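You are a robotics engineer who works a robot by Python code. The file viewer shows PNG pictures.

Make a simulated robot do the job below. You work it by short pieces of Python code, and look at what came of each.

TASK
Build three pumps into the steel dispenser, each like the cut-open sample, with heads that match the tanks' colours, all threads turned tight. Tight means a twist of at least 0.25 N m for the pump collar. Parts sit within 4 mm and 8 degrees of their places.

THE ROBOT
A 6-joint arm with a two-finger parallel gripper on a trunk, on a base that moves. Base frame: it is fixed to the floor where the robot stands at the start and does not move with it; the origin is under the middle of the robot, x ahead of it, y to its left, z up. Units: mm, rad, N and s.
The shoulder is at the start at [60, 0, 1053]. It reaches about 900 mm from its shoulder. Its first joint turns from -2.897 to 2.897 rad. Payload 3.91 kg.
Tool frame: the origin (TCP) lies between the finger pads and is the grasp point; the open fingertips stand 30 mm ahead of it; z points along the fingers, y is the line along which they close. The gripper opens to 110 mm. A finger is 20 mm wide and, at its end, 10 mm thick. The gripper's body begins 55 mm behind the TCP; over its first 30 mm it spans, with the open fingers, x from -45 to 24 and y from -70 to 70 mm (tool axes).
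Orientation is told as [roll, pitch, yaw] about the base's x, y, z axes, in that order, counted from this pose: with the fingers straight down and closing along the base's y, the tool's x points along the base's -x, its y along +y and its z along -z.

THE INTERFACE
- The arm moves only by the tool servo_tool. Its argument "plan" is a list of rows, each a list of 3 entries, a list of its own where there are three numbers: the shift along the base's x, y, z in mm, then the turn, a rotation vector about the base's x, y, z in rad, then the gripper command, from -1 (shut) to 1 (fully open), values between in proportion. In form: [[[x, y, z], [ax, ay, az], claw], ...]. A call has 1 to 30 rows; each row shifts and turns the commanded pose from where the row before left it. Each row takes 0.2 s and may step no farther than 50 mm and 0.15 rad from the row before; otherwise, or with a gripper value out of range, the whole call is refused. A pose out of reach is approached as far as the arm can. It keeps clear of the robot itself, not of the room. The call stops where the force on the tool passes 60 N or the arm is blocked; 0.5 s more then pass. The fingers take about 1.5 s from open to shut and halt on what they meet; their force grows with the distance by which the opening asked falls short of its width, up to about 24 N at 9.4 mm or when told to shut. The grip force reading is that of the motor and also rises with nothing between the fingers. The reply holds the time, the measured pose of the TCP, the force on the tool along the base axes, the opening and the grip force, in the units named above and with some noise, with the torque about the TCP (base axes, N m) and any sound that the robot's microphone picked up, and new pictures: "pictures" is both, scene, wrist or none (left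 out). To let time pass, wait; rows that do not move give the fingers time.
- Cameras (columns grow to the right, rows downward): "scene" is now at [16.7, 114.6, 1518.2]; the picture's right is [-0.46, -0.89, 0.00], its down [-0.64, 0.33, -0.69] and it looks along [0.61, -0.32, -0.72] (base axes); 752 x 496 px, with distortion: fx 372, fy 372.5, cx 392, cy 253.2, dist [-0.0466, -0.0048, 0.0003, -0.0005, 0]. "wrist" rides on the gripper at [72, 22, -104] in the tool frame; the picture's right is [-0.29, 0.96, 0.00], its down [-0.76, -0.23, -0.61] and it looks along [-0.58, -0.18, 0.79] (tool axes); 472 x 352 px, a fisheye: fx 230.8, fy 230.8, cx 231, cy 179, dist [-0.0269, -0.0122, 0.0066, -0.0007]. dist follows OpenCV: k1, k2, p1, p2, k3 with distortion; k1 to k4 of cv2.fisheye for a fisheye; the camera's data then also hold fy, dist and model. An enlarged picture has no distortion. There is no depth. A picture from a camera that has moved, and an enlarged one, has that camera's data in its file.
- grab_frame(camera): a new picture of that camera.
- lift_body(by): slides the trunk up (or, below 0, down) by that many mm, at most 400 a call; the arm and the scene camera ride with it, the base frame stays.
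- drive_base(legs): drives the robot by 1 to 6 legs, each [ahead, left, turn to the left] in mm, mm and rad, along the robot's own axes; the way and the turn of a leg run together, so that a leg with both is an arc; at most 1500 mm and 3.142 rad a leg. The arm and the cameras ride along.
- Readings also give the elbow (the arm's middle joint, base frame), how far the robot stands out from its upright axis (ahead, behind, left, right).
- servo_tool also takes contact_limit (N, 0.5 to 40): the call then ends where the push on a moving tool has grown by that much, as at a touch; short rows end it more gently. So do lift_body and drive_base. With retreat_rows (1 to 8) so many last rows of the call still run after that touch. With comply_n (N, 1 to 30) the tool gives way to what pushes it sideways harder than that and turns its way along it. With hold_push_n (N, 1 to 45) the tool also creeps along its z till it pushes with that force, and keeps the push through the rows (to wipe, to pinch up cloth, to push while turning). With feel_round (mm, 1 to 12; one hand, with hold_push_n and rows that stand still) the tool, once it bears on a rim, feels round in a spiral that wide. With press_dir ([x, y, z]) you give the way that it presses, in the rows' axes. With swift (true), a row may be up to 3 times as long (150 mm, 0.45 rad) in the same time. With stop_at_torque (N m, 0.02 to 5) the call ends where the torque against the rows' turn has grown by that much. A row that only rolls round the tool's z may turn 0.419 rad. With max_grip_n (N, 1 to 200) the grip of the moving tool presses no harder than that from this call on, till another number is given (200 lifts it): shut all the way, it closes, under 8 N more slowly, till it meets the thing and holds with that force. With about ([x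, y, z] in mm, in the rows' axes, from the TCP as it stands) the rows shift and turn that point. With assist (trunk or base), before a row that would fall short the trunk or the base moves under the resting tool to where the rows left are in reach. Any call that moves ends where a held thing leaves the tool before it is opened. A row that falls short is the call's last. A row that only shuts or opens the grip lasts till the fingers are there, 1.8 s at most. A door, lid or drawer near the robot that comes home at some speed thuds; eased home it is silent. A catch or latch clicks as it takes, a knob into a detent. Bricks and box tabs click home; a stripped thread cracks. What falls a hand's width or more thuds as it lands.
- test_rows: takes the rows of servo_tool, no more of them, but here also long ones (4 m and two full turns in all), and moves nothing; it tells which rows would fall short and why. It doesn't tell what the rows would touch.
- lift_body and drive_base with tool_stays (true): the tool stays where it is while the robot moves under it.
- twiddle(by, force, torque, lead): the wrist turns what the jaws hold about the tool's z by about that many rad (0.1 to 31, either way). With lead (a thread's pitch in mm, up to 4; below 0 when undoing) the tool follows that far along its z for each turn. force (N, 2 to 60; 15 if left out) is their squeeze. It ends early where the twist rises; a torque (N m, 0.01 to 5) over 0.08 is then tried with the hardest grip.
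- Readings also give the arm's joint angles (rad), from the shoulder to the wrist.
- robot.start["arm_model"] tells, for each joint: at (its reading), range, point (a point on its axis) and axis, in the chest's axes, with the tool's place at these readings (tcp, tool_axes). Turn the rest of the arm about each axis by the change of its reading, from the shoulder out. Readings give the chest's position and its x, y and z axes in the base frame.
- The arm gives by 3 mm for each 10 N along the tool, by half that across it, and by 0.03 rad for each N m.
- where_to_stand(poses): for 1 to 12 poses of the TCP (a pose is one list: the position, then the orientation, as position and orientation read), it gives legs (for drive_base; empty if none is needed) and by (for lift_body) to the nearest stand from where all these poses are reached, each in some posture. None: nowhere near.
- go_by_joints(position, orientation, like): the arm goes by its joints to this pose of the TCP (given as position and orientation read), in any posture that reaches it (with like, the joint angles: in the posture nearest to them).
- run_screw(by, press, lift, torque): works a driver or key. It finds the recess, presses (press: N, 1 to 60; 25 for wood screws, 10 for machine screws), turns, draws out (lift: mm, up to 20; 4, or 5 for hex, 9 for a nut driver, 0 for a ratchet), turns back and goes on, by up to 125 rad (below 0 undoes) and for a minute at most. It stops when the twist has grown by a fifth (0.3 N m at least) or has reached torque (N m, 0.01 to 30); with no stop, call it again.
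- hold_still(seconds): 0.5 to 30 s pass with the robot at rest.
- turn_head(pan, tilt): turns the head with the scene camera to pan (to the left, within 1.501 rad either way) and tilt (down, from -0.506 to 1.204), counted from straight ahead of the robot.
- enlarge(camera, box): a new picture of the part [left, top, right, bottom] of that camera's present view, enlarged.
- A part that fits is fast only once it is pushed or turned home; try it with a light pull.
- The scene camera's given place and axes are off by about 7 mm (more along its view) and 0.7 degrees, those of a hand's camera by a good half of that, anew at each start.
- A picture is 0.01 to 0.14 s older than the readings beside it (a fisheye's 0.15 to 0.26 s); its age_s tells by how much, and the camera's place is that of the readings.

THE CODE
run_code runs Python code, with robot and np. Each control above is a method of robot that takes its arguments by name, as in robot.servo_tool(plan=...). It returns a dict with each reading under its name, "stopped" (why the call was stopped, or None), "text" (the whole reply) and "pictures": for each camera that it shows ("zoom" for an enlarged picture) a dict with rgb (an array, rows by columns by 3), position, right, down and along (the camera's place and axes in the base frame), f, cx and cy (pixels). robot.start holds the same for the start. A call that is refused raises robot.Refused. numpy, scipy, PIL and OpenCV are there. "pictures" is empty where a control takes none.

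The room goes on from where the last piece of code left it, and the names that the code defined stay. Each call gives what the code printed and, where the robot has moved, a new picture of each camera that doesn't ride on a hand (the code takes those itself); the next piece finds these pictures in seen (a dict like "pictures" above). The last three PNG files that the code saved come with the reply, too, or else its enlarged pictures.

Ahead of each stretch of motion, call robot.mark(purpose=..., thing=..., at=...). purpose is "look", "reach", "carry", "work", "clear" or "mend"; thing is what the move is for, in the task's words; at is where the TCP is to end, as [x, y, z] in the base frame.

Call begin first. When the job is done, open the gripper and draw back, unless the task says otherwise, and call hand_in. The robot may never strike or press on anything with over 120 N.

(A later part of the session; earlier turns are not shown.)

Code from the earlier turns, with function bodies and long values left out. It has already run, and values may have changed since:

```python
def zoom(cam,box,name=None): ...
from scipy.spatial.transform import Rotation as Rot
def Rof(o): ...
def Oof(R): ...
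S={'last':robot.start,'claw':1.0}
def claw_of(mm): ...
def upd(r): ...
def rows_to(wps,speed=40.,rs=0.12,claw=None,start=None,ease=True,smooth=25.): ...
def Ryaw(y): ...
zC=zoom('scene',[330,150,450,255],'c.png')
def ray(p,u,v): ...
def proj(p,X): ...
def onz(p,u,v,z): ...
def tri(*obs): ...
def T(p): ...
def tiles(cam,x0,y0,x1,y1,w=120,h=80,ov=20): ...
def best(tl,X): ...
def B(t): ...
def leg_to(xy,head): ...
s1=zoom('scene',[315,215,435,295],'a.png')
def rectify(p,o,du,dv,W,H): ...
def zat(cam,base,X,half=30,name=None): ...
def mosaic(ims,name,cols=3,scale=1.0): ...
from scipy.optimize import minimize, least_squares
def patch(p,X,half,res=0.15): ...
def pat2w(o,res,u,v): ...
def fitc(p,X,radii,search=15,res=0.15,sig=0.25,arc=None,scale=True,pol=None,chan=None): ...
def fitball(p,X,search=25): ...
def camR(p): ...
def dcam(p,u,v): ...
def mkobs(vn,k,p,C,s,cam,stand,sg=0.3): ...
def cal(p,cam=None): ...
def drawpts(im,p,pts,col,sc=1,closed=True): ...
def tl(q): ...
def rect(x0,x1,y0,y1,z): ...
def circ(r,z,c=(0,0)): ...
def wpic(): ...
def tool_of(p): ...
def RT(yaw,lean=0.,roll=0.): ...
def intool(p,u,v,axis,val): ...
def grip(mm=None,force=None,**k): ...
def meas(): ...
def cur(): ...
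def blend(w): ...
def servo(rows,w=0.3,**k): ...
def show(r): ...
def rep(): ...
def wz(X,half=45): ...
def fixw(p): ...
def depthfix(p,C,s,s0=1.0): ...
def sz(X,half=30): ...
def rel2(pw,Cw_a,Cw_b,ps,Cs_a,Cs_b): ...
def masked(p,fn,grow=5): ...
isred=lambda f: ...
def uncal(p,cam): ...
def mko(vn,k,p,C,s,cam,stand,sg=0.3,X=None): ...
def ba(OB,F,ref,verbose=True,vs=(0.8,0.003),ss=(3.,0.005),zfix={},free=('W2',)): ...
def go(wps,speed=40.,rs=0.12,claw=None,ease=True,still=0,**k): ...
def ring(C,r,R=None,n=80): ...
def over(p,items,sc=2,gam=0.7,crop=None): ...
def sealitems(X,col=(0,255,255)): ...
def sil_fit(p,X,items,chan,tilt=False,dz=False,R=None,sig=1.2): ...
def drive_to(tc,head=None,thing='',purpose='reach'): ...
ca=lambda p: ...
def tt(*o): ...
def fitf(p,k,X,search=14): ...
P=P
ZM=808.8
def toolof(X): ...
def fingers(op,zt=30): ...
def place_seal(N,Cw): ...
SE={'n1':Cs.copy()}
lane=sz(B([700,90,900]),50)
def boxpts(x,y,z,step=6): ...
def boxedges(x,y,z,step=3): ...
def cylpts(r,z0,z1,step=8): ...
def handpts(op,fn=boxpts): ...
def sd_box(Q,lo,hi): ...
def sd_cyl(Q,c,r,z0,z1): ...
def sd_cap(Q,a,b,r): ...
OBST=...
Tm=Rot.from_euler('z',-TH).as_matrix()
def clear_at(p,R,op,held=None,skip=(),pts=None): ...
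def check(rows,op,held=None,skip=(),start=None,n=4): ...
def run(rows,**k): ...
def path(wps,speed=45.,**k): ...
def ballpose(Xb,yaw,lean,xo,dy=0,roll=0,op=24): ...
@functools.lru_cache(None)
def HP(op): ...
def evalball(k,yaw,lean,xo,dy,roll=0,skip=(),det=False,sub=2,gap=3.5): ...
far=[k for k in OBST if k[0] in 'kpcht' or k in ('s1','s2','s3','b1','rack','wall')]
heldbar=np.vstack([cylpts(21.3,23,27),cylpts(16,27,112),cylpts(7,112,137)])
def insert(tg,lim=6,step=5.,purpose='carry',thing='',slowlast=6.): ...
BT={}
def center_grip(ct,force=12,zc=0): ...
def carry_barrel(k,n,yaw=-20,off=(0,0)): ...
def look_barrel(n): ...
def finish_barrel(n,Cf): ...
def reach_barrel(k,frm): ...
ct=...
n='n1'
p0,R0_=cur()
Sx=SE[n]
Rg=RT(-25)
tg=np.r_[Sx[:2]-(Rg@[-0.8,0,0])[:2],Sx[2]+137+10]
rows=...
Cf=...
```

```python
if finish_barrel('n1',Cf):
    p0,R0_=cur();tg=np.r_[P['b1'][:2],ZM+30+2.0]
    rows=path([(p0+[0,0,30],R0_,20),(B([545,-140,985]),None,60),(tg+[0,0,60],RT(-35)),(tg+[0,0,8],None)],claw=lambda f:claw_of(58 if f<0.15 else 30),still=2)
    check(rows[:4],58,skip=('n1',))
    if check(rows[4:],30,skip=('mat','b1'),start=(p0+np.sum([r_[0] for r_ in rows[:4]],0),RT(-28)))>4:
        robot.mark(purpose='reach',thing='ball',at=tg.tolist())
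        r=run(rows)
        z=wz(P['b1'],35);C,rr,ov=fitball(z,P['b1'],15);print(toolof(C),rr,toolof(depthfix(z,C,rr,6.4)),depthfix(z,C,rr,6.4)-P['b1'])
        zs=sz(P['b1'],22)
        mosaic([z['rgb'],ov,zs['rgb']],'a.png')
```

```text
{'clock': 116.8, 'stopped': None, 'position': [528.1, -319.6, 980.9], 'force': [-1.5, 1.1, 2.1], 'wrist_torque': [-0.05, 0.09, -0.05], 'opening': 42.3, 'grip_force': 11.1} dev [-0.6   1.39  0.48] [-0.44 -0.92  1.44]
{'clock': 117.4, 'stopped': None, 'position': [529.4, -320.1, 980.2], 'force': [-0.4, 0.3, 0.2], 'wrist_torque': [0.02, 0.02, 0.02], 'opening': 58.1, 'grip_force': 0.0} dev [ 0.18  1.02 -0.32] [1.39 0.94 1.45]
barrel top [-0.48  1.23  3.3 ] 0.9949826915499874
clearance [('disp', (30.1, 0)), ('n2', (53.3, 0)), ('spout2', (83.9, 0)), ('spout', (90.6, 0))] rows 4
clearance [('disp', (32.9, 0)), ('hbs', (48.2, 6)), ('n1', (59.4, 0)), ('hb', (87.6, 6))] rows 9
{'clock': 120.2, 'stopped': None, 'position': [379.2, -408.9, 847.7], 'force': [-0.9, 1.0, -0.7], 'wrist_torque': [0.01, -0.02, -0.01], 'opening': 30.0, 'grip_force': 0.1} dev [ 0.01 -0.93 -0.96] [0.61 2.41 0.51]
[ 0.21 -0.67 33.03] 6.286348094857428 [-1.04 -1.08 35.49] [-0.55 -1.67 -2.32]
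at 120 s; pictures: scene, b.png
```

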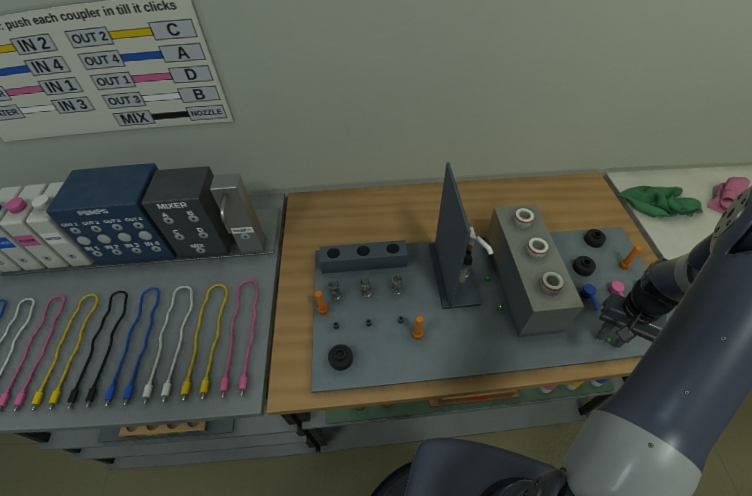

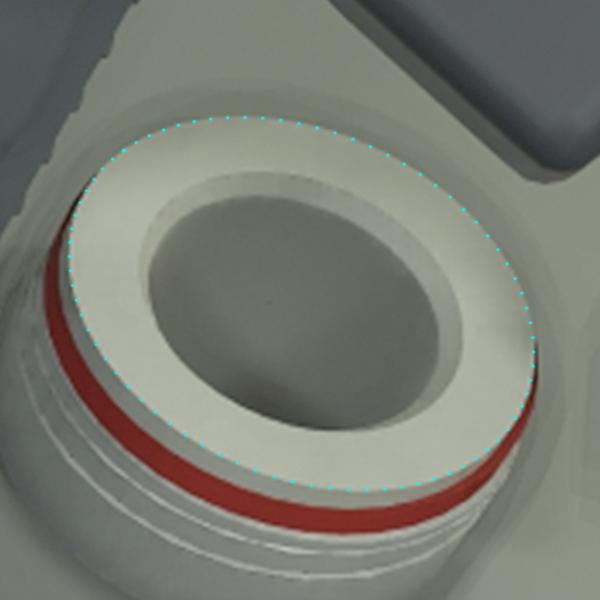

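```python
pt,Rt=cur();d=Rt@np.array([0,-0.7,0]);dz=ZM+31.6-pt[2]
r=run([[[d[0],d[1],dz/2],[0,0,0],S['claw']],[[0,0,dz/4],[0,0,0],S['claw']],[[0,0,dz/4],[0,0,0],S['claw']]],contact_limit=3)
r=grip(force=10)
pt,Rt=cur();Xb=pt+Rt@[0,0,25]
z=wz(Xb,35);mosaic([over(z,[(fingers(r['opening']),(255,255,0))],1.6)],'a.png')
C,rr,ov=fitball(z,Xb,12);print(toolof(C),rr)
```

```text
{'clock': 121.3, 'stopped': None, 'position': [377.8, -408.3, 839.6], 'force': [0.0, 0.6, 0.1], 'wrist_torque': [-0.01, 0.04, 0.0], 'opening': 30.0, 'grip_force': 0.0} dev [-0.26 -0.36 -0.74] [0.25 1.46 0.71]
{'clock': 123.0, 'stopped': None, 'position': [377.8, -408.6, 840.0], 'force': [-0.2, -0.5, 1.3], 'wrist_torque': [0.02, -0.03, -0.01], 'opening': 12.0, 'grip_force': 9.8} dev [ 0.6  -0.58  0.23] [ 0.86 -1.25  0.45]
[-0.18 -1.18 24.7 ] 6.093378100356834
at 123 s; pictures: scene, a.png
```

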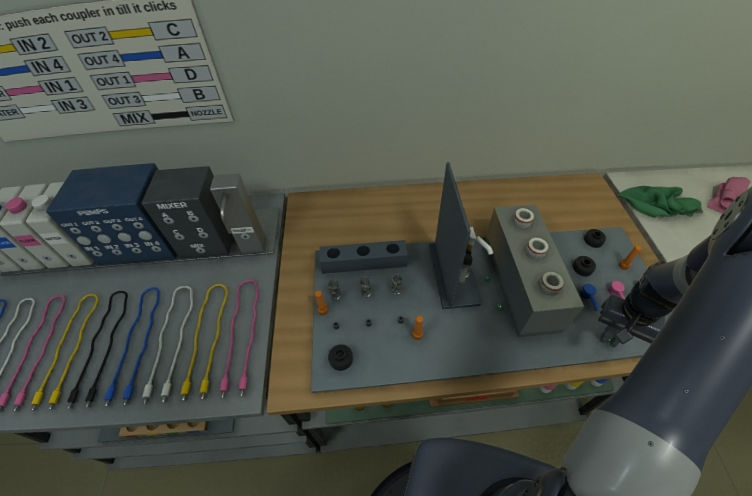

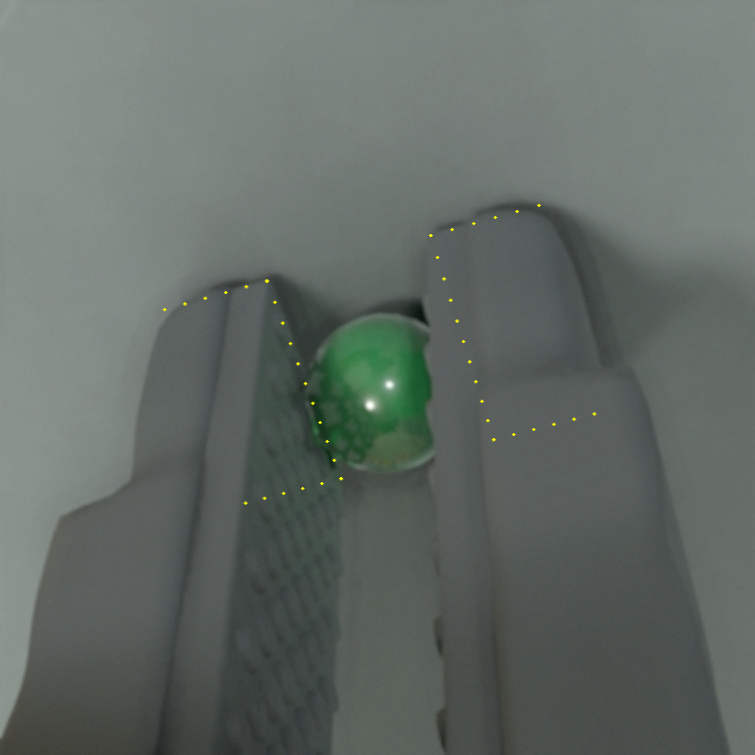

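```python
OBST.pop('b1',None)
p0,R0_=cur();Bt=BT['n3'];tg=Bt+[0,0,32.5]
rows=path([(p0+[0,0,110],R0_,50),(B([660,-110,1015]),None,60),(tg+[0,0,30],RT(-20),20),(tg,None)],still=2)
if check(rows,12,skip=('mat','n3'))>4:
    robot.mark(purpose='carry',thing='ball',at=tg.tolist())
    r=run(rows);pt,Rt=cur()
    z=wz(Bt,45);zs=sz(Bt,22)
    its=[(ring(Bt,21.3),(0,255,255)),(ring(Bt,15.5),(0,255,255))]
    mosaic([over(z,its,1.4),over(zs,its,1.3)],'a.png')
```

```text
clearance [('disp', (29.3, 15)), ('n2', (33.1, 8)), ('hbs', (50.6, 0)), ('n1', (63.9, 6))] rows 16
{'clock': 126.8, 'stopped': None, 'position': [693.0, -413.9, 984.5], 'force': [0.0, 0.0, -0.3], 'wrist_torque': [0.03, -0.01, -0.02], 'opening': 12.0, 'grip_force': 9.5} dev [-0.88  0.93 -0.53] [-0.59 -1.21 -0.95]
at 127 s; pictures: scene, a.png
```

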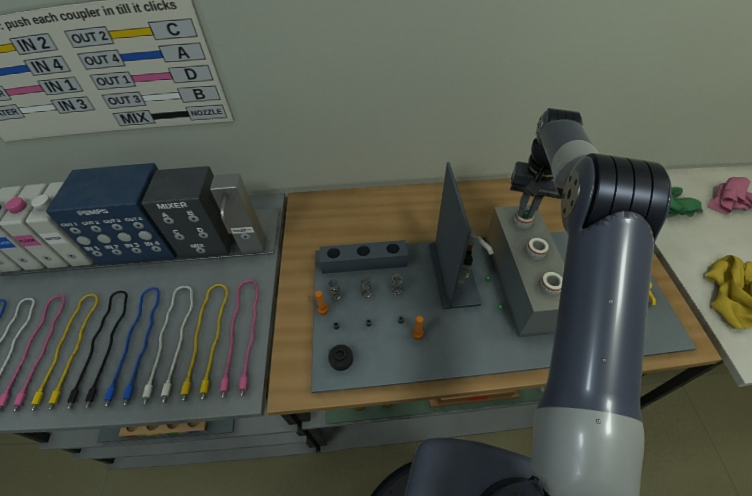

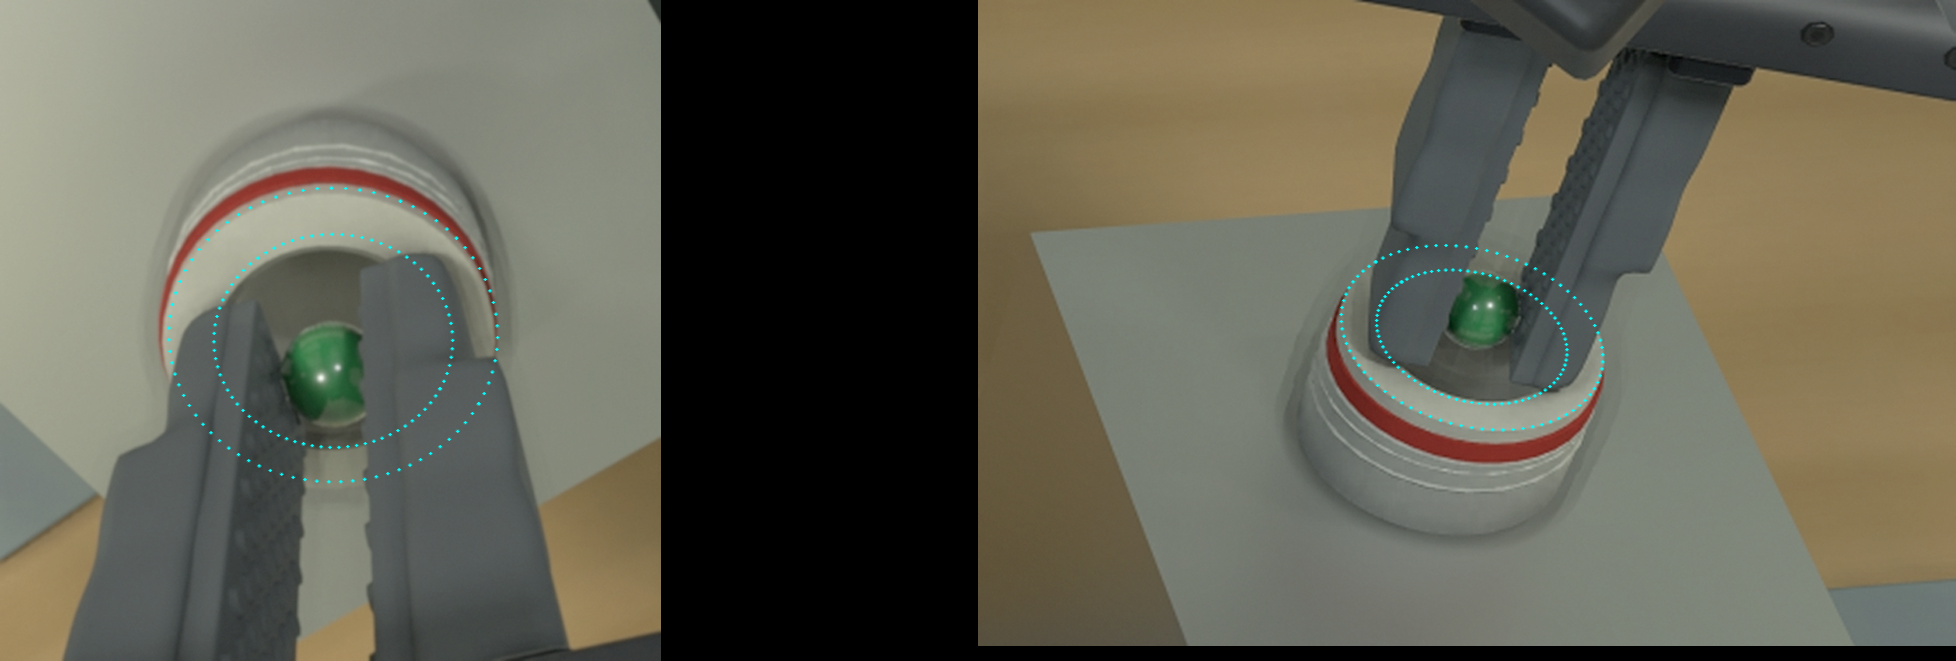

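```python
robot.mark(purpose='clear',thing='ball',at=r['position'])
r=grip(21);print([l for l in r['text'].split('\n') if 'sound' in l or 'heard' in l], [k for k in r if k not in robot.start])
for k in ('b2','b3'):
    zs=sz(P[k],20);C,rr,ov=fitball(zs,P[k],15);o,d=ray(zs,*proj(zs,C));C=o+d*(815.2-o[2])/d[2];print(k,T(C),T(P[k]))
print('wall top edge',T(onz(lane,1190/2,932/2,925.5)),T(onz(lane,835/2,0,925.5)),'foot',T(onz(lane,945/2,925/2,809)),T(onz(lane,712/2,215/2,809)))
print('spout',tri((lane,765/2,362/2),(ca(s1),385,238),(ca(zC),423,160)),T(tri((lane,765/2,362/2),(ca(s1),385,238),(ca(zC),423,160))[0]))
def split_eval(k,yaw,lean,xo,dy,roll=0,skip=(),gap=3.6):
    op=12.7+2*(abs(dy)+gap)
    p,R,b=ballpose(P[k],yaw,lean,xo,dy,roll,op);H=HP(int(round(op/2)*2))
    lo=clear_at(p,R,op,skip=('mat',k)+tuple(skip),pts=H[H[:,2]>-20]);hi=clear_at(p,R,op,skip=('mat',k)+tuple(skip),pts=H[H[:,2]<=-20])
    return min(lo.values()),sorted([(round(v,1),n) for n,v in hi.items()])[:4],b[2]
out=[]
for yaw in range(62,86,3):
    for lean in (-12,-10.5,-9,-7.5,-6,-4.5):
        for xo in (-2,0,2,4,5.5):
            for roll in (-4,0,4):
                lo,hi,zb=split_eval('b2',yaw,lean,xo,0,roll,far)
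                if zb<27.2: out.append((hi[0][0],yaw,lean,xo,roll,round(float(zb),1),round(lo,1),hi))
out.sort(reverse=True)
for o in out[:8]: print(o)
```

```text
{'clock': 127.4, 'stopped': None, 'position': [693.9, -413.8, 985.7], 'force': [-1.1, -0.5, -0.4], 'wrist_torque': [-0.01, -0.04, -0.03], 'opening': 21.0, 'grip_force': 0.1} dev [0.24 0.77 0.31] [ 1.09  0.53 -0.86]
['heard: thud'] ['mean force', "joints allow a turn about the tool's z of", 'heard']
b2 [726.17  69.01 815.2 ] [724.65  69.38 815.35]
b3 [643.16  60.14 815.2 ] [641.73  60.48 815.35]
wall top edge [565.3   37.07 925.5 ] [833.66  37.36 925.5 ] foot [632.98  38.93 809.  ] [861.84  38.   809.  ]
spout (array([ 629.2, -218.5, 1015.1]), [0.5, 0.3, 0.3]) [ 654.66  122.7  1015.1 ]
(7.1, 74, -7.5, 4, 0, 26.5, 13.4, [(7.1, 'disp'), (7.8, 'shead'), (8.8, 'n2'), (9.5, 'sample')])
(6.9, 74, -7.5, 5.5, 0, 26.6, 12.0, [(6.9, 'shead'), (8.1, 'sample'), (8.6, 'disp'), (9.6, 'n2')])
(6.4, 74, -6, 5.5, 0, 26.3, 12.1, [(6.4, 'disp'), (7.3, 'n2'), (11.0, 'shead'), (11.1, 'sample')])
(5.9, 71, -7.5, 5.5, 0, 26.6, 11.3, [(5.9, 'disp'), (7.6, 'shead'), (7.6, 'sspring'), (8.3, 'sample')])
(5.6, 77, -7.5, 4, 0, 26.5, 14.2, [(5.6, 'n2'), (6.9, 'shead'), (9.5, 'sspring'), (9.7, 'sample')])
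(5.6, 74, -4.5, 5.5, -4, 27.1, 12.1, [(5.6, 'sspring'), (6.3, 'disp'), (7.9, 'spout'), (9.8, 'shead')])
(5.5, 77, -6, 0, -4, 26.9, 17.0, [(5.5, 'sspring'), (5.6, 'disp'), (7.7, 'spout'), (9.3, 'n2')])
(5.5, 77, -7.5, 5.5, 0, 26.6, 12.8, [(5.5, 'shead'), (6.6, 'n2'), (8.2, 'sample'), (9.2, 'sspring')])
at 128 s; pictures: scene, 340_zoom.png, 342_zoom.png
```

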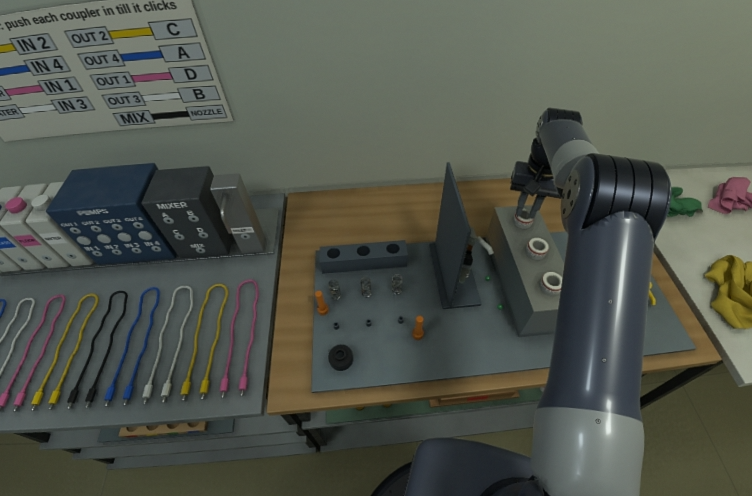

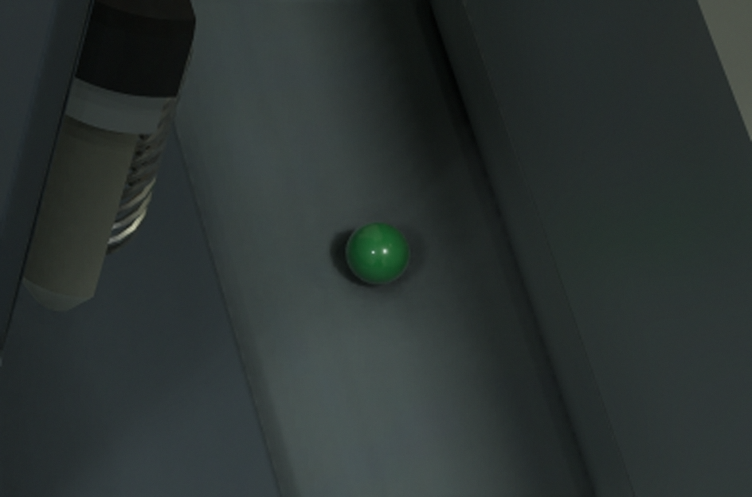

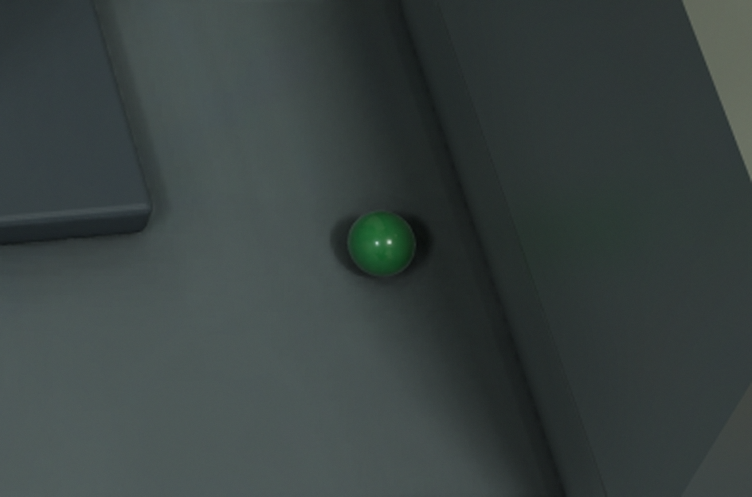

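```python
AM=robot.start['arm_model'];JI=[0,1,3,4,5,6]
def fk(q,chest=None):
    r=S['last'] if chest is None else chest
    Rc=np.array(r['chest axes']).T;pc=np.array(r['chest position'])
    R=np.eye(3);t=np.zeros(3);fr=[]
    for qi,j in zip(q,JI):
        ax=np.array(AM['axis'][j]);ax/=np.linalg.norm(ax);c=np.array(AM['point'][j])
        fr.append((Rc@(R@c+t)+pc,Rc@R@ax))
        Rj=Rot.from_rotvec(ax*(qi-AM['at'][j])).as_matrix();t=t+R@(c-Rj@c);R=R@Rj
    return Rc@(R@np.array(AM['tcp'])+t)+pc,Rc@R@np.array(AM['tool_axes']).T,fr
def qnow(): return np.array(S['last']['joint angles'])[JI]
def ik(p,R,q0=None):
    def f(q):
        a,b,_=fk(q);return np.r_[(a-p)/100,Rot.from_matrix(b@R.T).as_rotvec()]
    s=least_squares(f,qnow() if q0 is None else q0);return s.x,np.abs(s.fun).max()
a,b,fr=fk(qnow());print(a-cur()[0],Rot.from_matrix(b@cur()[1].T).as_rotvec())
pt,Rt=cur();hz4=sz(pt+[0,0,190],45)
def armpts(q):
    _,_,fr=fk(q);w,a5=fr[4];a4=fr[3][1];u=np.cross(a4,a5);o=[]
    an=np.linspace(0,2*np.pi,32)
    for s_,ry,rz in ((-10,40,22),(20,42,30),(50,42,36),(90,42,42),(130,42,42),(180,48,48),(230,55,55)):
        o.append(w-a4*s_+np.outer(ry*np.cos(an),a5)+np.outer(rz*np.sin(an),u))
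    for sg in (1,-1):
        for rr,yy in ((12,44),(22,41)): o.append(w+sg*yy*a5+np.outer(rr*np.cos(an),a4)+np.outer(rr*np.sin(an),u))
    return np.vstack(o)
off=cur()[0]-a
mosaic([over(hz4,[(armpts(qnow())+off,(0,255,255))],2,0.6)],'a.png')
```

```text
[-0.12  0.53  1.  ] [-0. -0. -0.]
at 128 s; pictures: a.png
```

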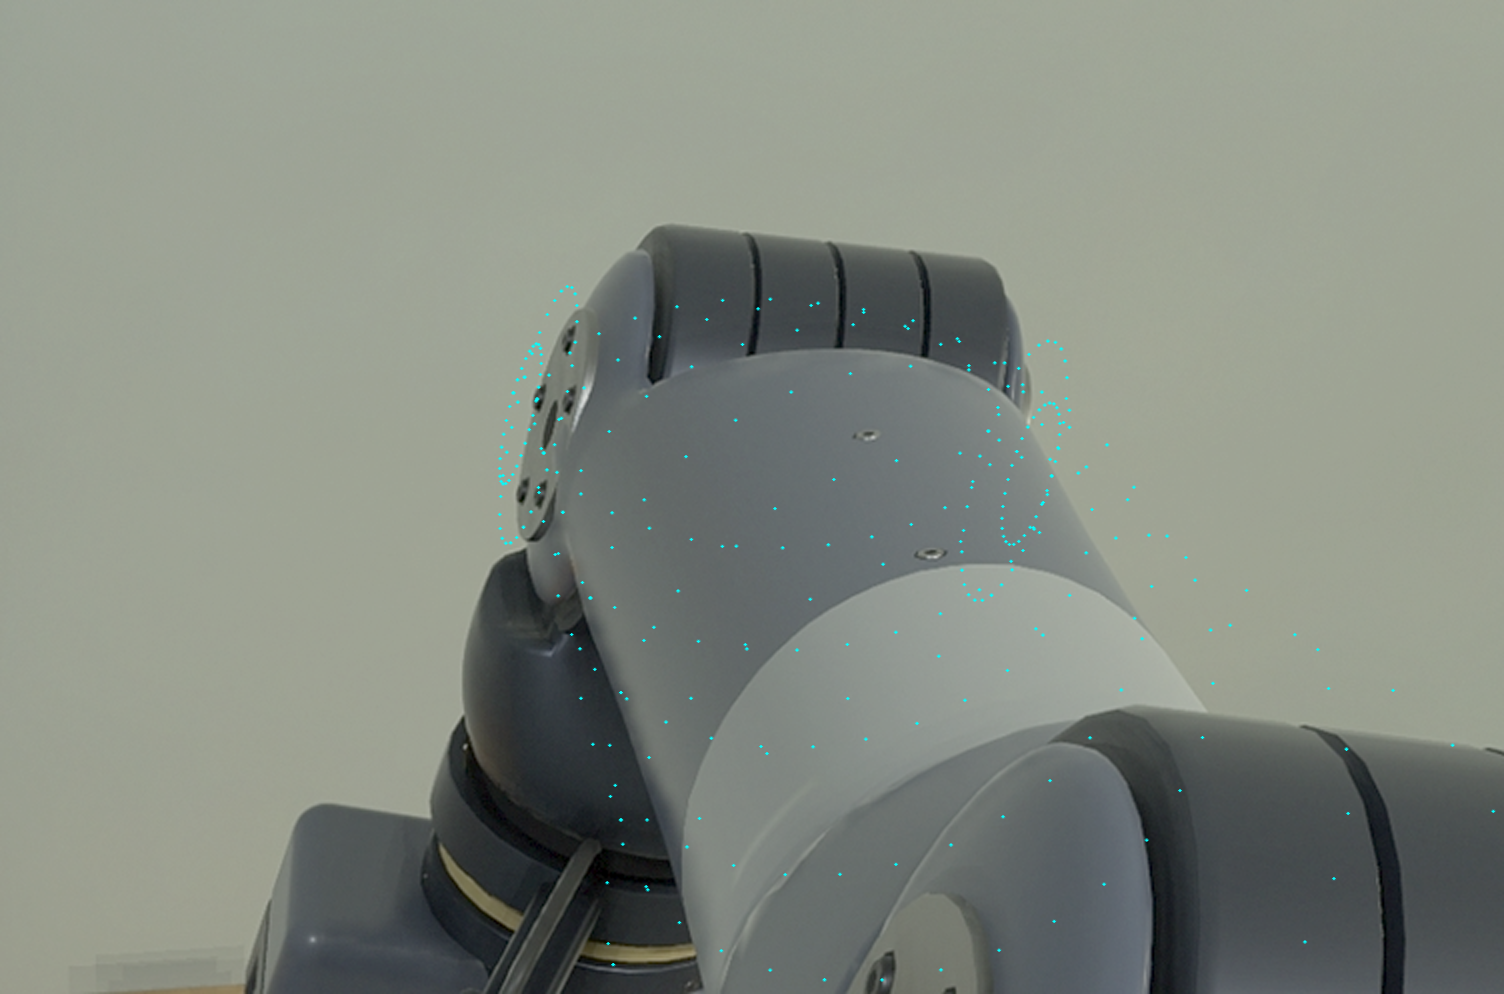

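```python
P['b2']=B([725.8,69.1,815.2]);P['b3']=B([642.8,60.2,815.2])
def check_arm(rows,start=None):
    p,R=cur() if start is None else start;q=qnow();worst={};qs=[]
    for j,(a,b,c) in enumerate(rows):
        p=p+a;R=Rot.from_rotvec(b).as_matrix()@R;q,e=ik(p,R,q);qs.append(q)
        if e>0.01: print('ik fail',j,e)
        Q=armpts(q)@Tm.T
        for k,(f,ar) in OBST.items():
            v=f(Q,*ar).min()
            if k not in worst or v<worst[k][0]: worst[k]=(round(float(v),1),j)
    qs=np.array(qs);print('arm',sorted(worst.items(),key=lambda kv:kv[1][0])[:3],'q end',q,'max step',np.abs(np.diff(qs,axis=0)).max(0))
pg2,Rg2,b2t=ballpose(P['b2'],74,-7.5,4,0,0,21);print(T(pg2),b2t)
p0,R0_=cur()
for dx,dy,l2 in ((0,0,-7.5),(10,0,-4),(15,3,-3),(20,0,-5),(0,3,-2)):
    rows=path([(p0+[0,0,25],R0_,15),(pg2+B([dx+10,dy-10,175]),RT(74,l2),30),(pg2+B([dx,dy,110]),RT(74,l2),30),(pg2+[0,0,22],Rg2)],speed=35,still=2)
    print(dx,dy,l2);check(rows,21,skip=('mat','b2','n3'),n=5)
check_arm(rows)
```

```text
[727.85  76.25 841.05] [ 4.   0.  26.6]
0 0 -7.5
clearance [('spout', (6.4, 18)), ('disp', (6.8, 21)), ('sample', (9.8, 19)), ('shead', (10.7, 23)), ('sspring', (13.8, 23))] rows 24
10 0 -4
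clearance [('disp', (6.7, 20)), ('sample', (9.8, 21)), ('shead', (10.7, 23)), ('spout', (12.0, 18)), ('sspring', (13.8, 23))] rows 24
15 3 -3
clearance [('disp', (6.8, 21)), ('sample', (9.8, 21)), ('shead', (10.7, 23)), ('spout', (12.7, 18)), ('sspring', (13.8, 23))] rows 24
20 0 -5
clearance [('disp', (6.7, 21)), ('sample', (9.8, 21)), ('shead', (10.7, 23)), ('sspring', (13.8, 23)), ('spout', (14.5, 18))] rows 24
0 3 -2
clearance [('disp', (6.8, 21)), ('spout', (8.6, 18)), ('sample', (9.8, 21)), ('shead', (10.7, 23)), ('sspring', (13.8, 23))] rows 24
arm [('shead', (15.7, 23)), ('board', (27.4, 21)), ('spout', (32.3, 21))] q end [-0.26  1.13  1.17 -0.17  0.86 -1.32] max step [0.01 0.06 0.04 0.04 0.07 0.12]
at 128 s; pictures: none, as the robot has not moved
```

```python
p0,R0_=cur()
rows=path([(p0+[0,0,30],R0_,15),(pg2+B([30,-10,180]),RT(70,-4),30),(pg2+B([20,0,110]),RT(74,-5))],speed=35,still=2)
if check(rows,21,skip=('mat','b2','n3'),n=5)>5:
    robot.mark(purpose='reach',thing='ball',at=pg2.tolist())
    r=run(rows);rep()
    z=wz(P['b2'],22);C,rr,ov=fitball(z,P['b2'],15);o,d=ray(z,*proj(z,C));C=o+d*(815.2-o[2])/d[2];print(T(C),rr)
    zz=wz(B([720,40,880]),90)
    wall=[(np.array([B([f,37.5,925.5]) for f in np.arange(570,860,4)]),(255,255,0)),(np.array([B([f,38,809]) for f in np.arange(570,860,4)]),(0,255,255)),(ring(BT['n2'],21.3),(255,0,255))]
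    mosaic([over(zz,wall,2)],'a.png')
```

```text
clearance [('disp', (19.7, 17)), ('spout', (19.9, 20)), ('shead', (25.4, 20)), ('sample', (29.1, 18)), ('spout2', (33.9, 18))] rows 21
{'clock': 132.2, 'stopped': None, 'position': [687.3, -306.8, 951.8], 'force': [0.3, 0.2, -0.7], 'wrist_torque': [0.02, 0.02, -0.01], 'opening': 21.0, 'grip_force': 0.0} dev [ 0.23 -1.37  0.99] [ 1.73  4.46 -0.12]
tcp [ 687.1  -305.49  951.35] T [748.11  75.93 951.35] ori deg [ 0.08  5.03 74.  ] [-0.25, 1.004, 0.0, 1.096, -0.101, 1.059, -1.395]
[726.91  68.03 815.2 ] 6.185406758642532
at 132 s; pictures: scene, a.png
```

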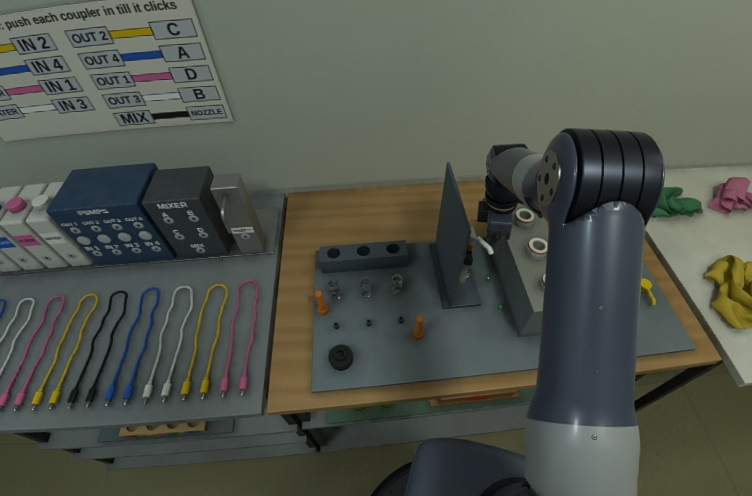

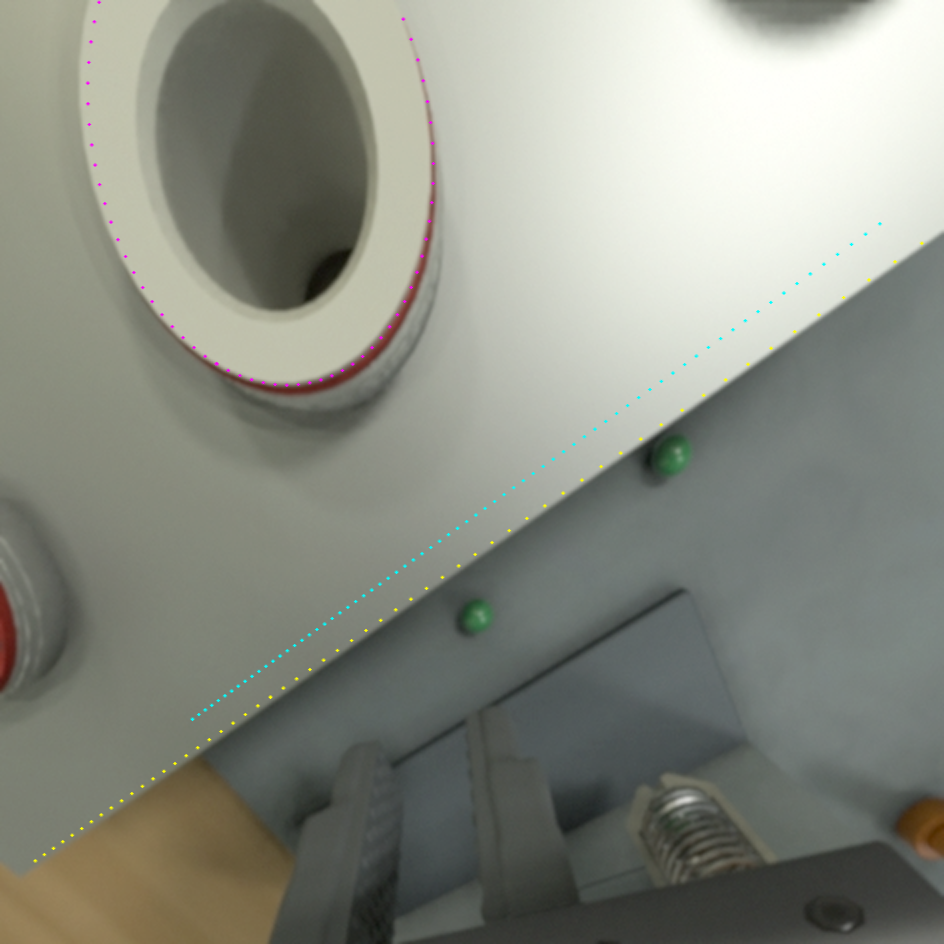

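```python
P['b2']=B([726.5,69.0,815.2])
pg2,Rg2,b2t=ballpose(P['b2'],74,-7.5,4,0,0,21)
p0,R0_=cur()
rows=rows_to([(pg2+[0,0,25],Rg2),(pg2+[0,0,5],None),(pg2,None)],speed=[5,5,2.5],ease=False)+[[[0,0,0],[0,0,0],S['claw']]]*2
if check(rows,21,skip=('mat','b2'),n=5)>5:
    r=run(rows,contact_limit=4);rep()
    z=wz(P['b2'],30);C,rr,ov=fitball(z,P['b2'],12);o,d=ray(z,*proj(z,C));C=o+d*(815.2-o[2])/d[2];print(T(C),toolof(C),rr)
    mosaic([over(z,[(fingers(21),(255,255,0))],1.6,0.5)],'a.png')
```

```text
clearance [('disp', (6.7, 17)), ('n2', (7.4, 23)), ('shead', (8.9, 23)), ('sample', (9.9, 17)), ('sspring', (11.5, 21))] rows 26
{'clock': 137.6, 'stopped': None, 'position': [671.2, -295.9, 841.3], 'force': [-0.6, -0.8, -0.7], 'wrist_torque': [0.0, 0.01, 0.0], 'opening': 21.0, 'grip_force': 0.0} dev [ 0.65 -0.58 -0.39] [ 7.02  0.95 -1.55]
tcp [ 670.43 -295.76  840.93] T [728.81  76.09 840.93] ori deg [ 0.1   7.43 73.99] [-0.26, 1.178, 0.0, 1.152, -0.168, 0.84, -1.319]
Traceback (most recent call last):
  File "code70", line 8, in <module>
    z=wz(P['b2'],30);C,rr,ov=fitball(z,P['b2'],12);o,d=ray(z,*proj(z,C));C=o+d*(815.2-o[2])/d[2];print(T(C),toolof(C),rr)
                             ~~~~~~~^^^^^^^^^^^^^^
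  File "code15", line 52, in fitball
    cs,_=cv2.findContours(m,cv2.RETR_EXTERNAL,cv2.CHAIN_APPROX_NONE);c=max(cs,key=cv2.contourArea)
                                                                       ~~~^^^^^^^^^^^^^^^^^^^^^^^^
ValueError: max() iterable argument is empty
at 138 s; pictures: scene, 356_zoom.png
```

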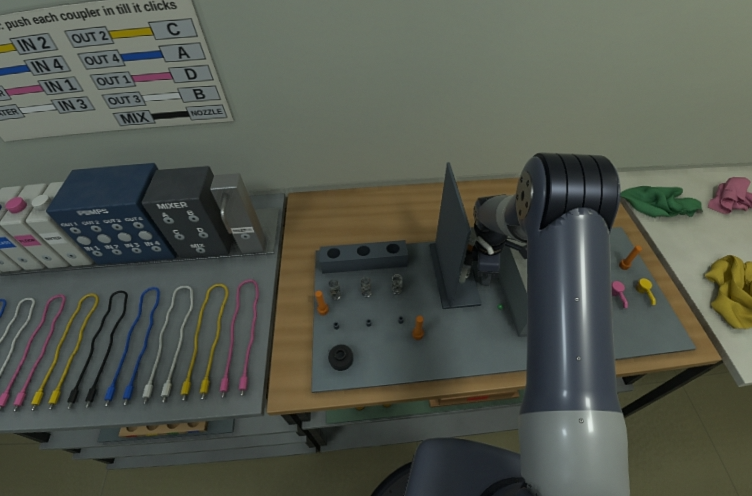

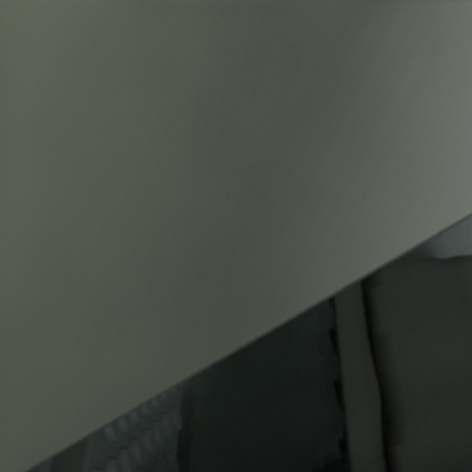

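```python
r=grip(force=10)
if 10.5<r['opening']<13:
    OBST.pop('b2',None)
    p0,R0_=cur();Bt=BT['n2'];Rg=RT(60);tg=Bt+[0,0,32.5]-Rg@[4,0,0]
    rows1=rows_to([(p0+[0,0,25],None),(pg2+B([20,0,110]),RT(74,-5))],speed=[10,14],ease=False)
    rows2=path([(pg2+B([22,-10,165]),RT(72,-3),30),(tg+[0,0,20],Rg,20),(tg,None)],speed=25,still=2,start=(pg2+B([20,0,110]),RT(74,-5)))
    rows=rows1+rows2
    if check(rows,12,skip=('mat','n2'),n=5)>5:
        robot.mark(purpose='carry',thing='ball',at=tg.tolist())
        r=run(rows);pt,Rt=cur()
        z=wz(Bt,45);zs=sz(Bt,22)
        its=[(ring(Bt,21.3),(0,255,255)),(ring(Bt,15.5),(0,255,255))]
        mosaic([over(z,its,1.4),over(zs,its,1.2)],'a.png')
```

```text
{'clock': 138.7, 'stopped': None, 'position': [670.6, -295.0, 840.4], 'force': [0.4, 0.3, 0.2], 'wrist_torque': [-0.03, 0.01, 0.0], 'opening': 11.9, 'grip_force': 8.6} dev [ 0.25  1.22 -0.28] [-1.27  1.67 -0.56]
clearance [('disp', (6.9, 2)), ('shead', (9.5, 0)), ('sample', (9.7, 0)), ('sspring', (11.2, 0)), ('spout', (14.8, 6))] rows 19
{'clock': 142.6, 'stopped': None, 'position': [615.2, -368.0, 985.1], 'force': [-0.8, 0.3, 0.5], 'wrist_torque': [-0.03, 0.02, -0.01], 'opening': 11.9, 'grip_force': 8.9} dev [ 0.42 -0.38  0.27] [-0.26  4.09  0.06]
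at 143 s; pictures: scene, a.png
```

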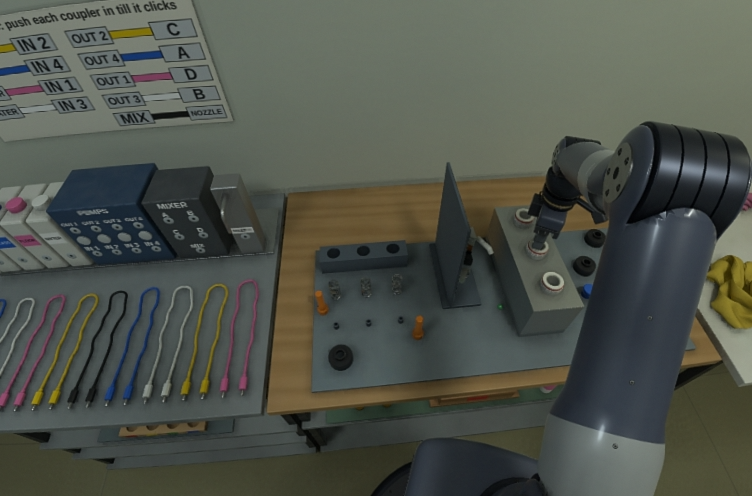

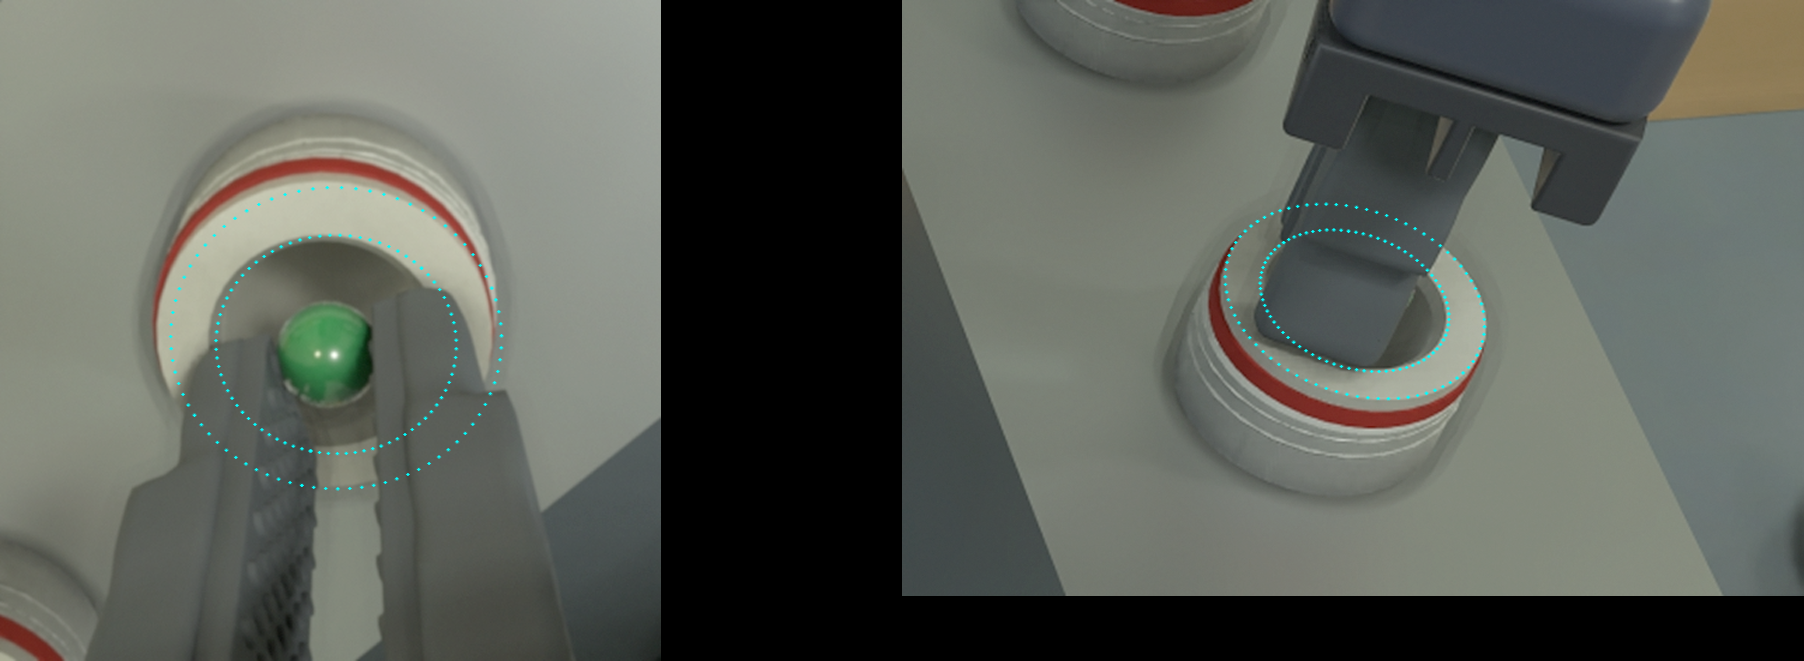

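```python
robot.mark(purpose='clear',thing='ball',at=r['position'])
r=grip(20);print(r.get('heard'))
OBST['disp']=(sd_box,([565,-72.5,800],[864,38.5,926]))
P['b3']=B([643.2,60.0,815.2])
far=[k for k in OBST if k[0] in 'kcht' or k in ('s1','s2','b1','rack','wall','p1','p3','p1b','p3b')]
out=[]
for yaw in range(104,128,4):
    for lean in (-55,-50,-45,-40,-35,-30,-25):
        for xo in (-4,-5,-6):
            lo,hi,zb=split_eval('b3',yaw,lean,xo,0,0,far)
            if zb<27.6: out.append((round(min(hi[0][0],2*lo),1),yaw,lean,xo,round(float(zb),1),round(lo,1),hi))
out.sort(reverse=True)
for o in out[:10]: print(o)
```

```text
{'clock': 143.2, 'stopped': None, 'position': [615.5, -367.9, 985.2], 'force': [-0.4, 0.8, 0.3], 'wrist_torque': [-0.04, -0.02, 0.02], 'opening': 19.8, 'grip_force': 0.0} dev [ 0.63 -0.19  0.3 ] [0.04 3.47 0.16]
thud
(4.0, 116, -55, -6, 26.6, 2.0, [(5.9, 'board'), (10.7, 'sample'), (20.6, 'sspring'), (22.4, 'sbase')])
(3.6, 112, -40, -5, 27.4, 1.8, [(4.6, 'board'), (6.1, 'sample'), (16.6, 'sspring'), (29.0, 'disp')])
(3.2, 112, -30, -4, 27.5, 1.6, [(6.1, 'sample'), (13.0, 'board'), (13.1, 'spout2'), (16.3, 'disp')])
(2.4, 116, -50, -6, 26.7, 1.2, [(6.0, 'board'), (10.7, 'sample'), (20.6, 'sspring'), (25.6, 'sbase')])
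(2.3, 120, -55, -6, 26.6, 1.2, [(12.6, 'board'), (15.0, 'sample'), (23.6, 'sbase'), (24.2, 'sspring')])
(2.2, 112, -35, -5, 27.2, 1.1, [(6.1, 'sample'), (12.0, 'board'), (16.6, 'sspring'), (22.2, 'disp')])
(1.8, 116, -40, -5, 27.4, 0.9, [(6.1, 'board'), (10.7, 'sample'), (20.6, 'sspring'), (24.6, 'disp')])
(1.5, 108, -30, -5, 26.9, 1.5, [(1.5, 'sample'), (5.8, 'board'), (8.9, 'spout2'), (12.2, 'sspring')])
(1.4, 116, -30, -4, 27.5, 0.7, [(10.7, 'sample'), (12.2, 'disp'), (16.9, 'spout2'), (17.6, 'board')])
(1.3, 108, -35, -5, 27.2, 2.1, [(1.3, 'sample'), (6.0, 'board'), (12.2, 'sspring'), (23.4, 'spout2')])
at 143 s; pictures: scene
```

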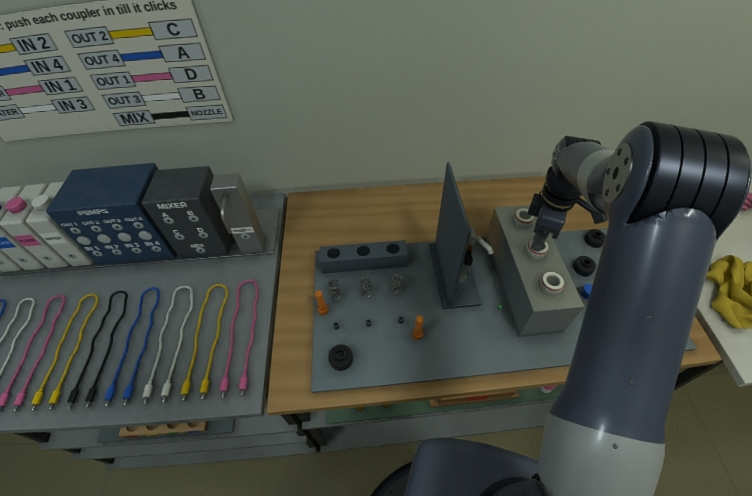

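```python
out=[]
for yaw in range(84,110,4):
    for lean in (-30,-25,-20,-16,-12):
        for xo in (-6,-4.5,-3):
            for roll in (-14,-10,-6,6,10,14):
                lo,hi,zb=split_eval('b3',yaw,lean,xo,0,roll,far,3.2)
                if zb<29: out.append((round(min(hi[0][0],2*lo),1),yaw,lean,xo,roll,round(float(zb),1),round(lo,1),hi))
out.sort(reverse=True)
for o in out[:8]: print(o)
out=[]
for yaw in (80,85,90,95):
    for lean in (-15,-12,-9,-6,-3):
        for xo in (-2,1,4):
            for dy in (-25,-30,-35,-40,-44):
                lo,hi,zb=split_eval('b3',yaw,lean,xo,dy,0,far,4)
                if zb<27.2: out.append((round(min(hi[0][0],2*lo),1),yaw,lean,xo,dy,round(float(zb),1),round(lo,1),hi))
out.sort(reverse=True)
for dy in (-25,-30,-35,-40,-44): print([o for o in out if o[4]==dy][:2])
```

```text
(6.1, 104, -30, -4.5, -6, 29.0, 3.0, [(8.0, 'sample'), (17.9, 'sspring'), (18.4, 'spout2'), (19.6, 'disp')])
(6.0, 96, -20, -6, -10, 29.0, 3.0, [(7.9, 'spout2'), (9.0, 'n1'), (11.0, 'disp'), (18.1, 'spout')])
(5.1, 104, -25, -4.5, -6, 28.7, 2.6, [(8.5, 'spout2'), (10.0, 'sample'), (12.6, 'disp'), (17.8, 'spout')])
(4.9, 100, -25, -4.5, -6, 28.7, 3.7, [(4.9, 'spout2'), (7.3, 'sample'), (13.3, 'spout'), (15.7, 'sspring')])
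(4.1, 92, -20, -6, -10, 29.0, 4.3, [(4.1, 'spout2'), (11.1, 'n1'), (13.6, 'spout'), (15.8, 'disp')])
(4.0, 108, -30, -4.5, -6, 29.0, 2.0, [(12.3, 'sample'), (15.0, 'disp'), (21.6, 'sspring'), (22.1, 'board')])
(3.7, 100, -25, -6, -6, 28.0, 2.1, [(3.7, 'spout2'), (8.6, 'sample'), (12.8, 'spout'), (15.4, 'disp')])
(3.6, 100, -20, -6, -10, 29.0, 1.8, [(6.2, 'disp'), (7.1, 'n1'), (11.6, 'spout2'), (21.4, 'sample')])
[(1.9, 80, -6, 1, -25, 25.9, 8.8, [(1.9, 'disp'), (2.3, 'spout2'), (4.9, 'n1'), (11.4, 'spout')]), (0.6, 80, -3, 4, -25, 25.5, 11.5, [(0.6, 'disp'), (3.9, 'n1'), (8.5, 'spout2'), (18.4, 'spout')])]
[(3.7, 85, -6, 4, -30, 26.2, 13.4, [(3.7, 'n1'), (5.8, 'spout2'), (7.9, 'disp'), (15.7, 'spout')]), (3.0, 85, -9, -2, -30, 26.0, 7.3, [(3.0, 'spout2'), (4.1, 'n1'), (6.3, 'disp'), (12.2, 'spout')])]
[(8.3, 85, -6, 4, -35, 26.2, 13.4, [(8.3, 'disp'), (8.4, 'n1'), (9.3, 'spout2'), (19.2, 'spout')]), (6.7, 85, -9, -2, -35, 26.0, 7.3, [(6.7, 'disp'), (6.7, 'spout2'), (8.7, 'n1'), (16.3, 'spout')])]
[(9.5, 90, -12, -2, -40, 26.4, 9.0, [(9.5, 'n1'), (9.8, 'spout2'), (13.0, 'disp'), (19.3, 'spout')]), (8.8, 85, -6, 4, -40, 26.2, 13.4, [(8.8, 'disp'), (13.1, 'n1'), (13.1, 'spout2'), (23.2, 'spout')])]
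[(13.0, 90, -12, -2, -44, 26.4, 9.0, [(13.0, 'disp'), (13.0, 'n1'), (13.3, 'spout2'), (22.9, 'spout')]), (12.4, 90, -9, 4, -44, 27.0, 15.1, [(12.4, 'n1'), (14.6, 'disp'), (15.0, 'spout2'), (24.9, 'spout')])]
at 143 s; pictures: none, as the robot has not moved
```

```python
print(split_eval('b3',88,-9,1,-40,0,far,4.5))
pg3,Rg3,b3t=ballpose(P['b3'],88,-9,1,-40,0,102);print(T(pg3),b3t)
p0,R0_=cur()
up=pg3+B([-14,0,120]);Rup=RT(88,-7)
rows=path([(p0+[0,0,28],R0_,15),(up+B([8,-25,55]),RT(84,-3),40),(up,Rup)],speed=35,claw=lambda f:claw_of(20+82*min(1,max(0,(f-0.1)/0.6))),still=2)
c1=check(rows,102,skip=('mat','n2'),n=4)
rowsd=rows_to([(pg3+[0,0,25],Rg3),(pg3+[0,0,5],None),(pg3,None)],speed=[5,5,2.5],ease=False,start=(up,Rup),claw=claw_of(102))
c2=check(rowsd,102,skip=('mat',),n=5,start=(up,Rup));check_arm(rows+rowsd)
if c1>8:
    robot.mark(purpose='reach',thing='ball',at=pg3.tolist())
    r=run(rows);rep()
    zz=wz(B([630,40,860]),90)
    wall=[(np.array([B([f,38.5,925.5]) for f in np.arange(566,860,4)]),(255,255,0)),(ring(P['b3'],6.3,n=20),(0,255,255)),(ring(BT['n1'],21.3),(255,0,255))]
    mosaic([over(zz,wall,2)],'a.png')
```

```text
(11.332611796264445, [(10.3, 'n1'), (11.0, 'disp'), (11.4, 'spout2'), (21.1, 'spout')], np.float64(26.477410189472234))
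[603.4   66.52 841.19] [  1.   -40.    26.48]
clearance [('disp', (14.0, 10)), ('n3', (17.6, 0)), ('spout2', (23.4, 8)), ('n1', (24.5, 0))] rows 11
clearance [('b3', (6.0, 25)), ('n1', (10.3, 24)), ('disp', (10.9, 19)), ('spout2', (11.4, 25)), ('spout', (21.1, 25))] rows 26
arm [('spout2', (35.9, 36)), ('spout', (40.4, 36)), ('board', (47.3, 30))] q end [-0.21  0.99  1.66 -0.34  0.48 -1.43] max step [0.03 0.08 0.14 0.04 0.08 0.09]
{'clock': 145.7, 'stopped': None, 'position': [545.2, -234.6, 962.2], 'force': [0.2, -0.5, 0.0], 'wrist_torque': [0.01, -0.01, 0.01], 'opening': 102.5, 'grip_force': 0.1} dev [0.89 0.49 0.68] [-1.99 -3.42 -0.18]
tcp [ 544.93 -234.72  961.4 ] T [589.56  66.78 961.4 ] ori deg [-0.07  7.   87.99] [-0.185, 0.668, 0.0, 1.742, -0.182, 0.712, -1.616]
at 146 s; pictures: scene, a.png
```

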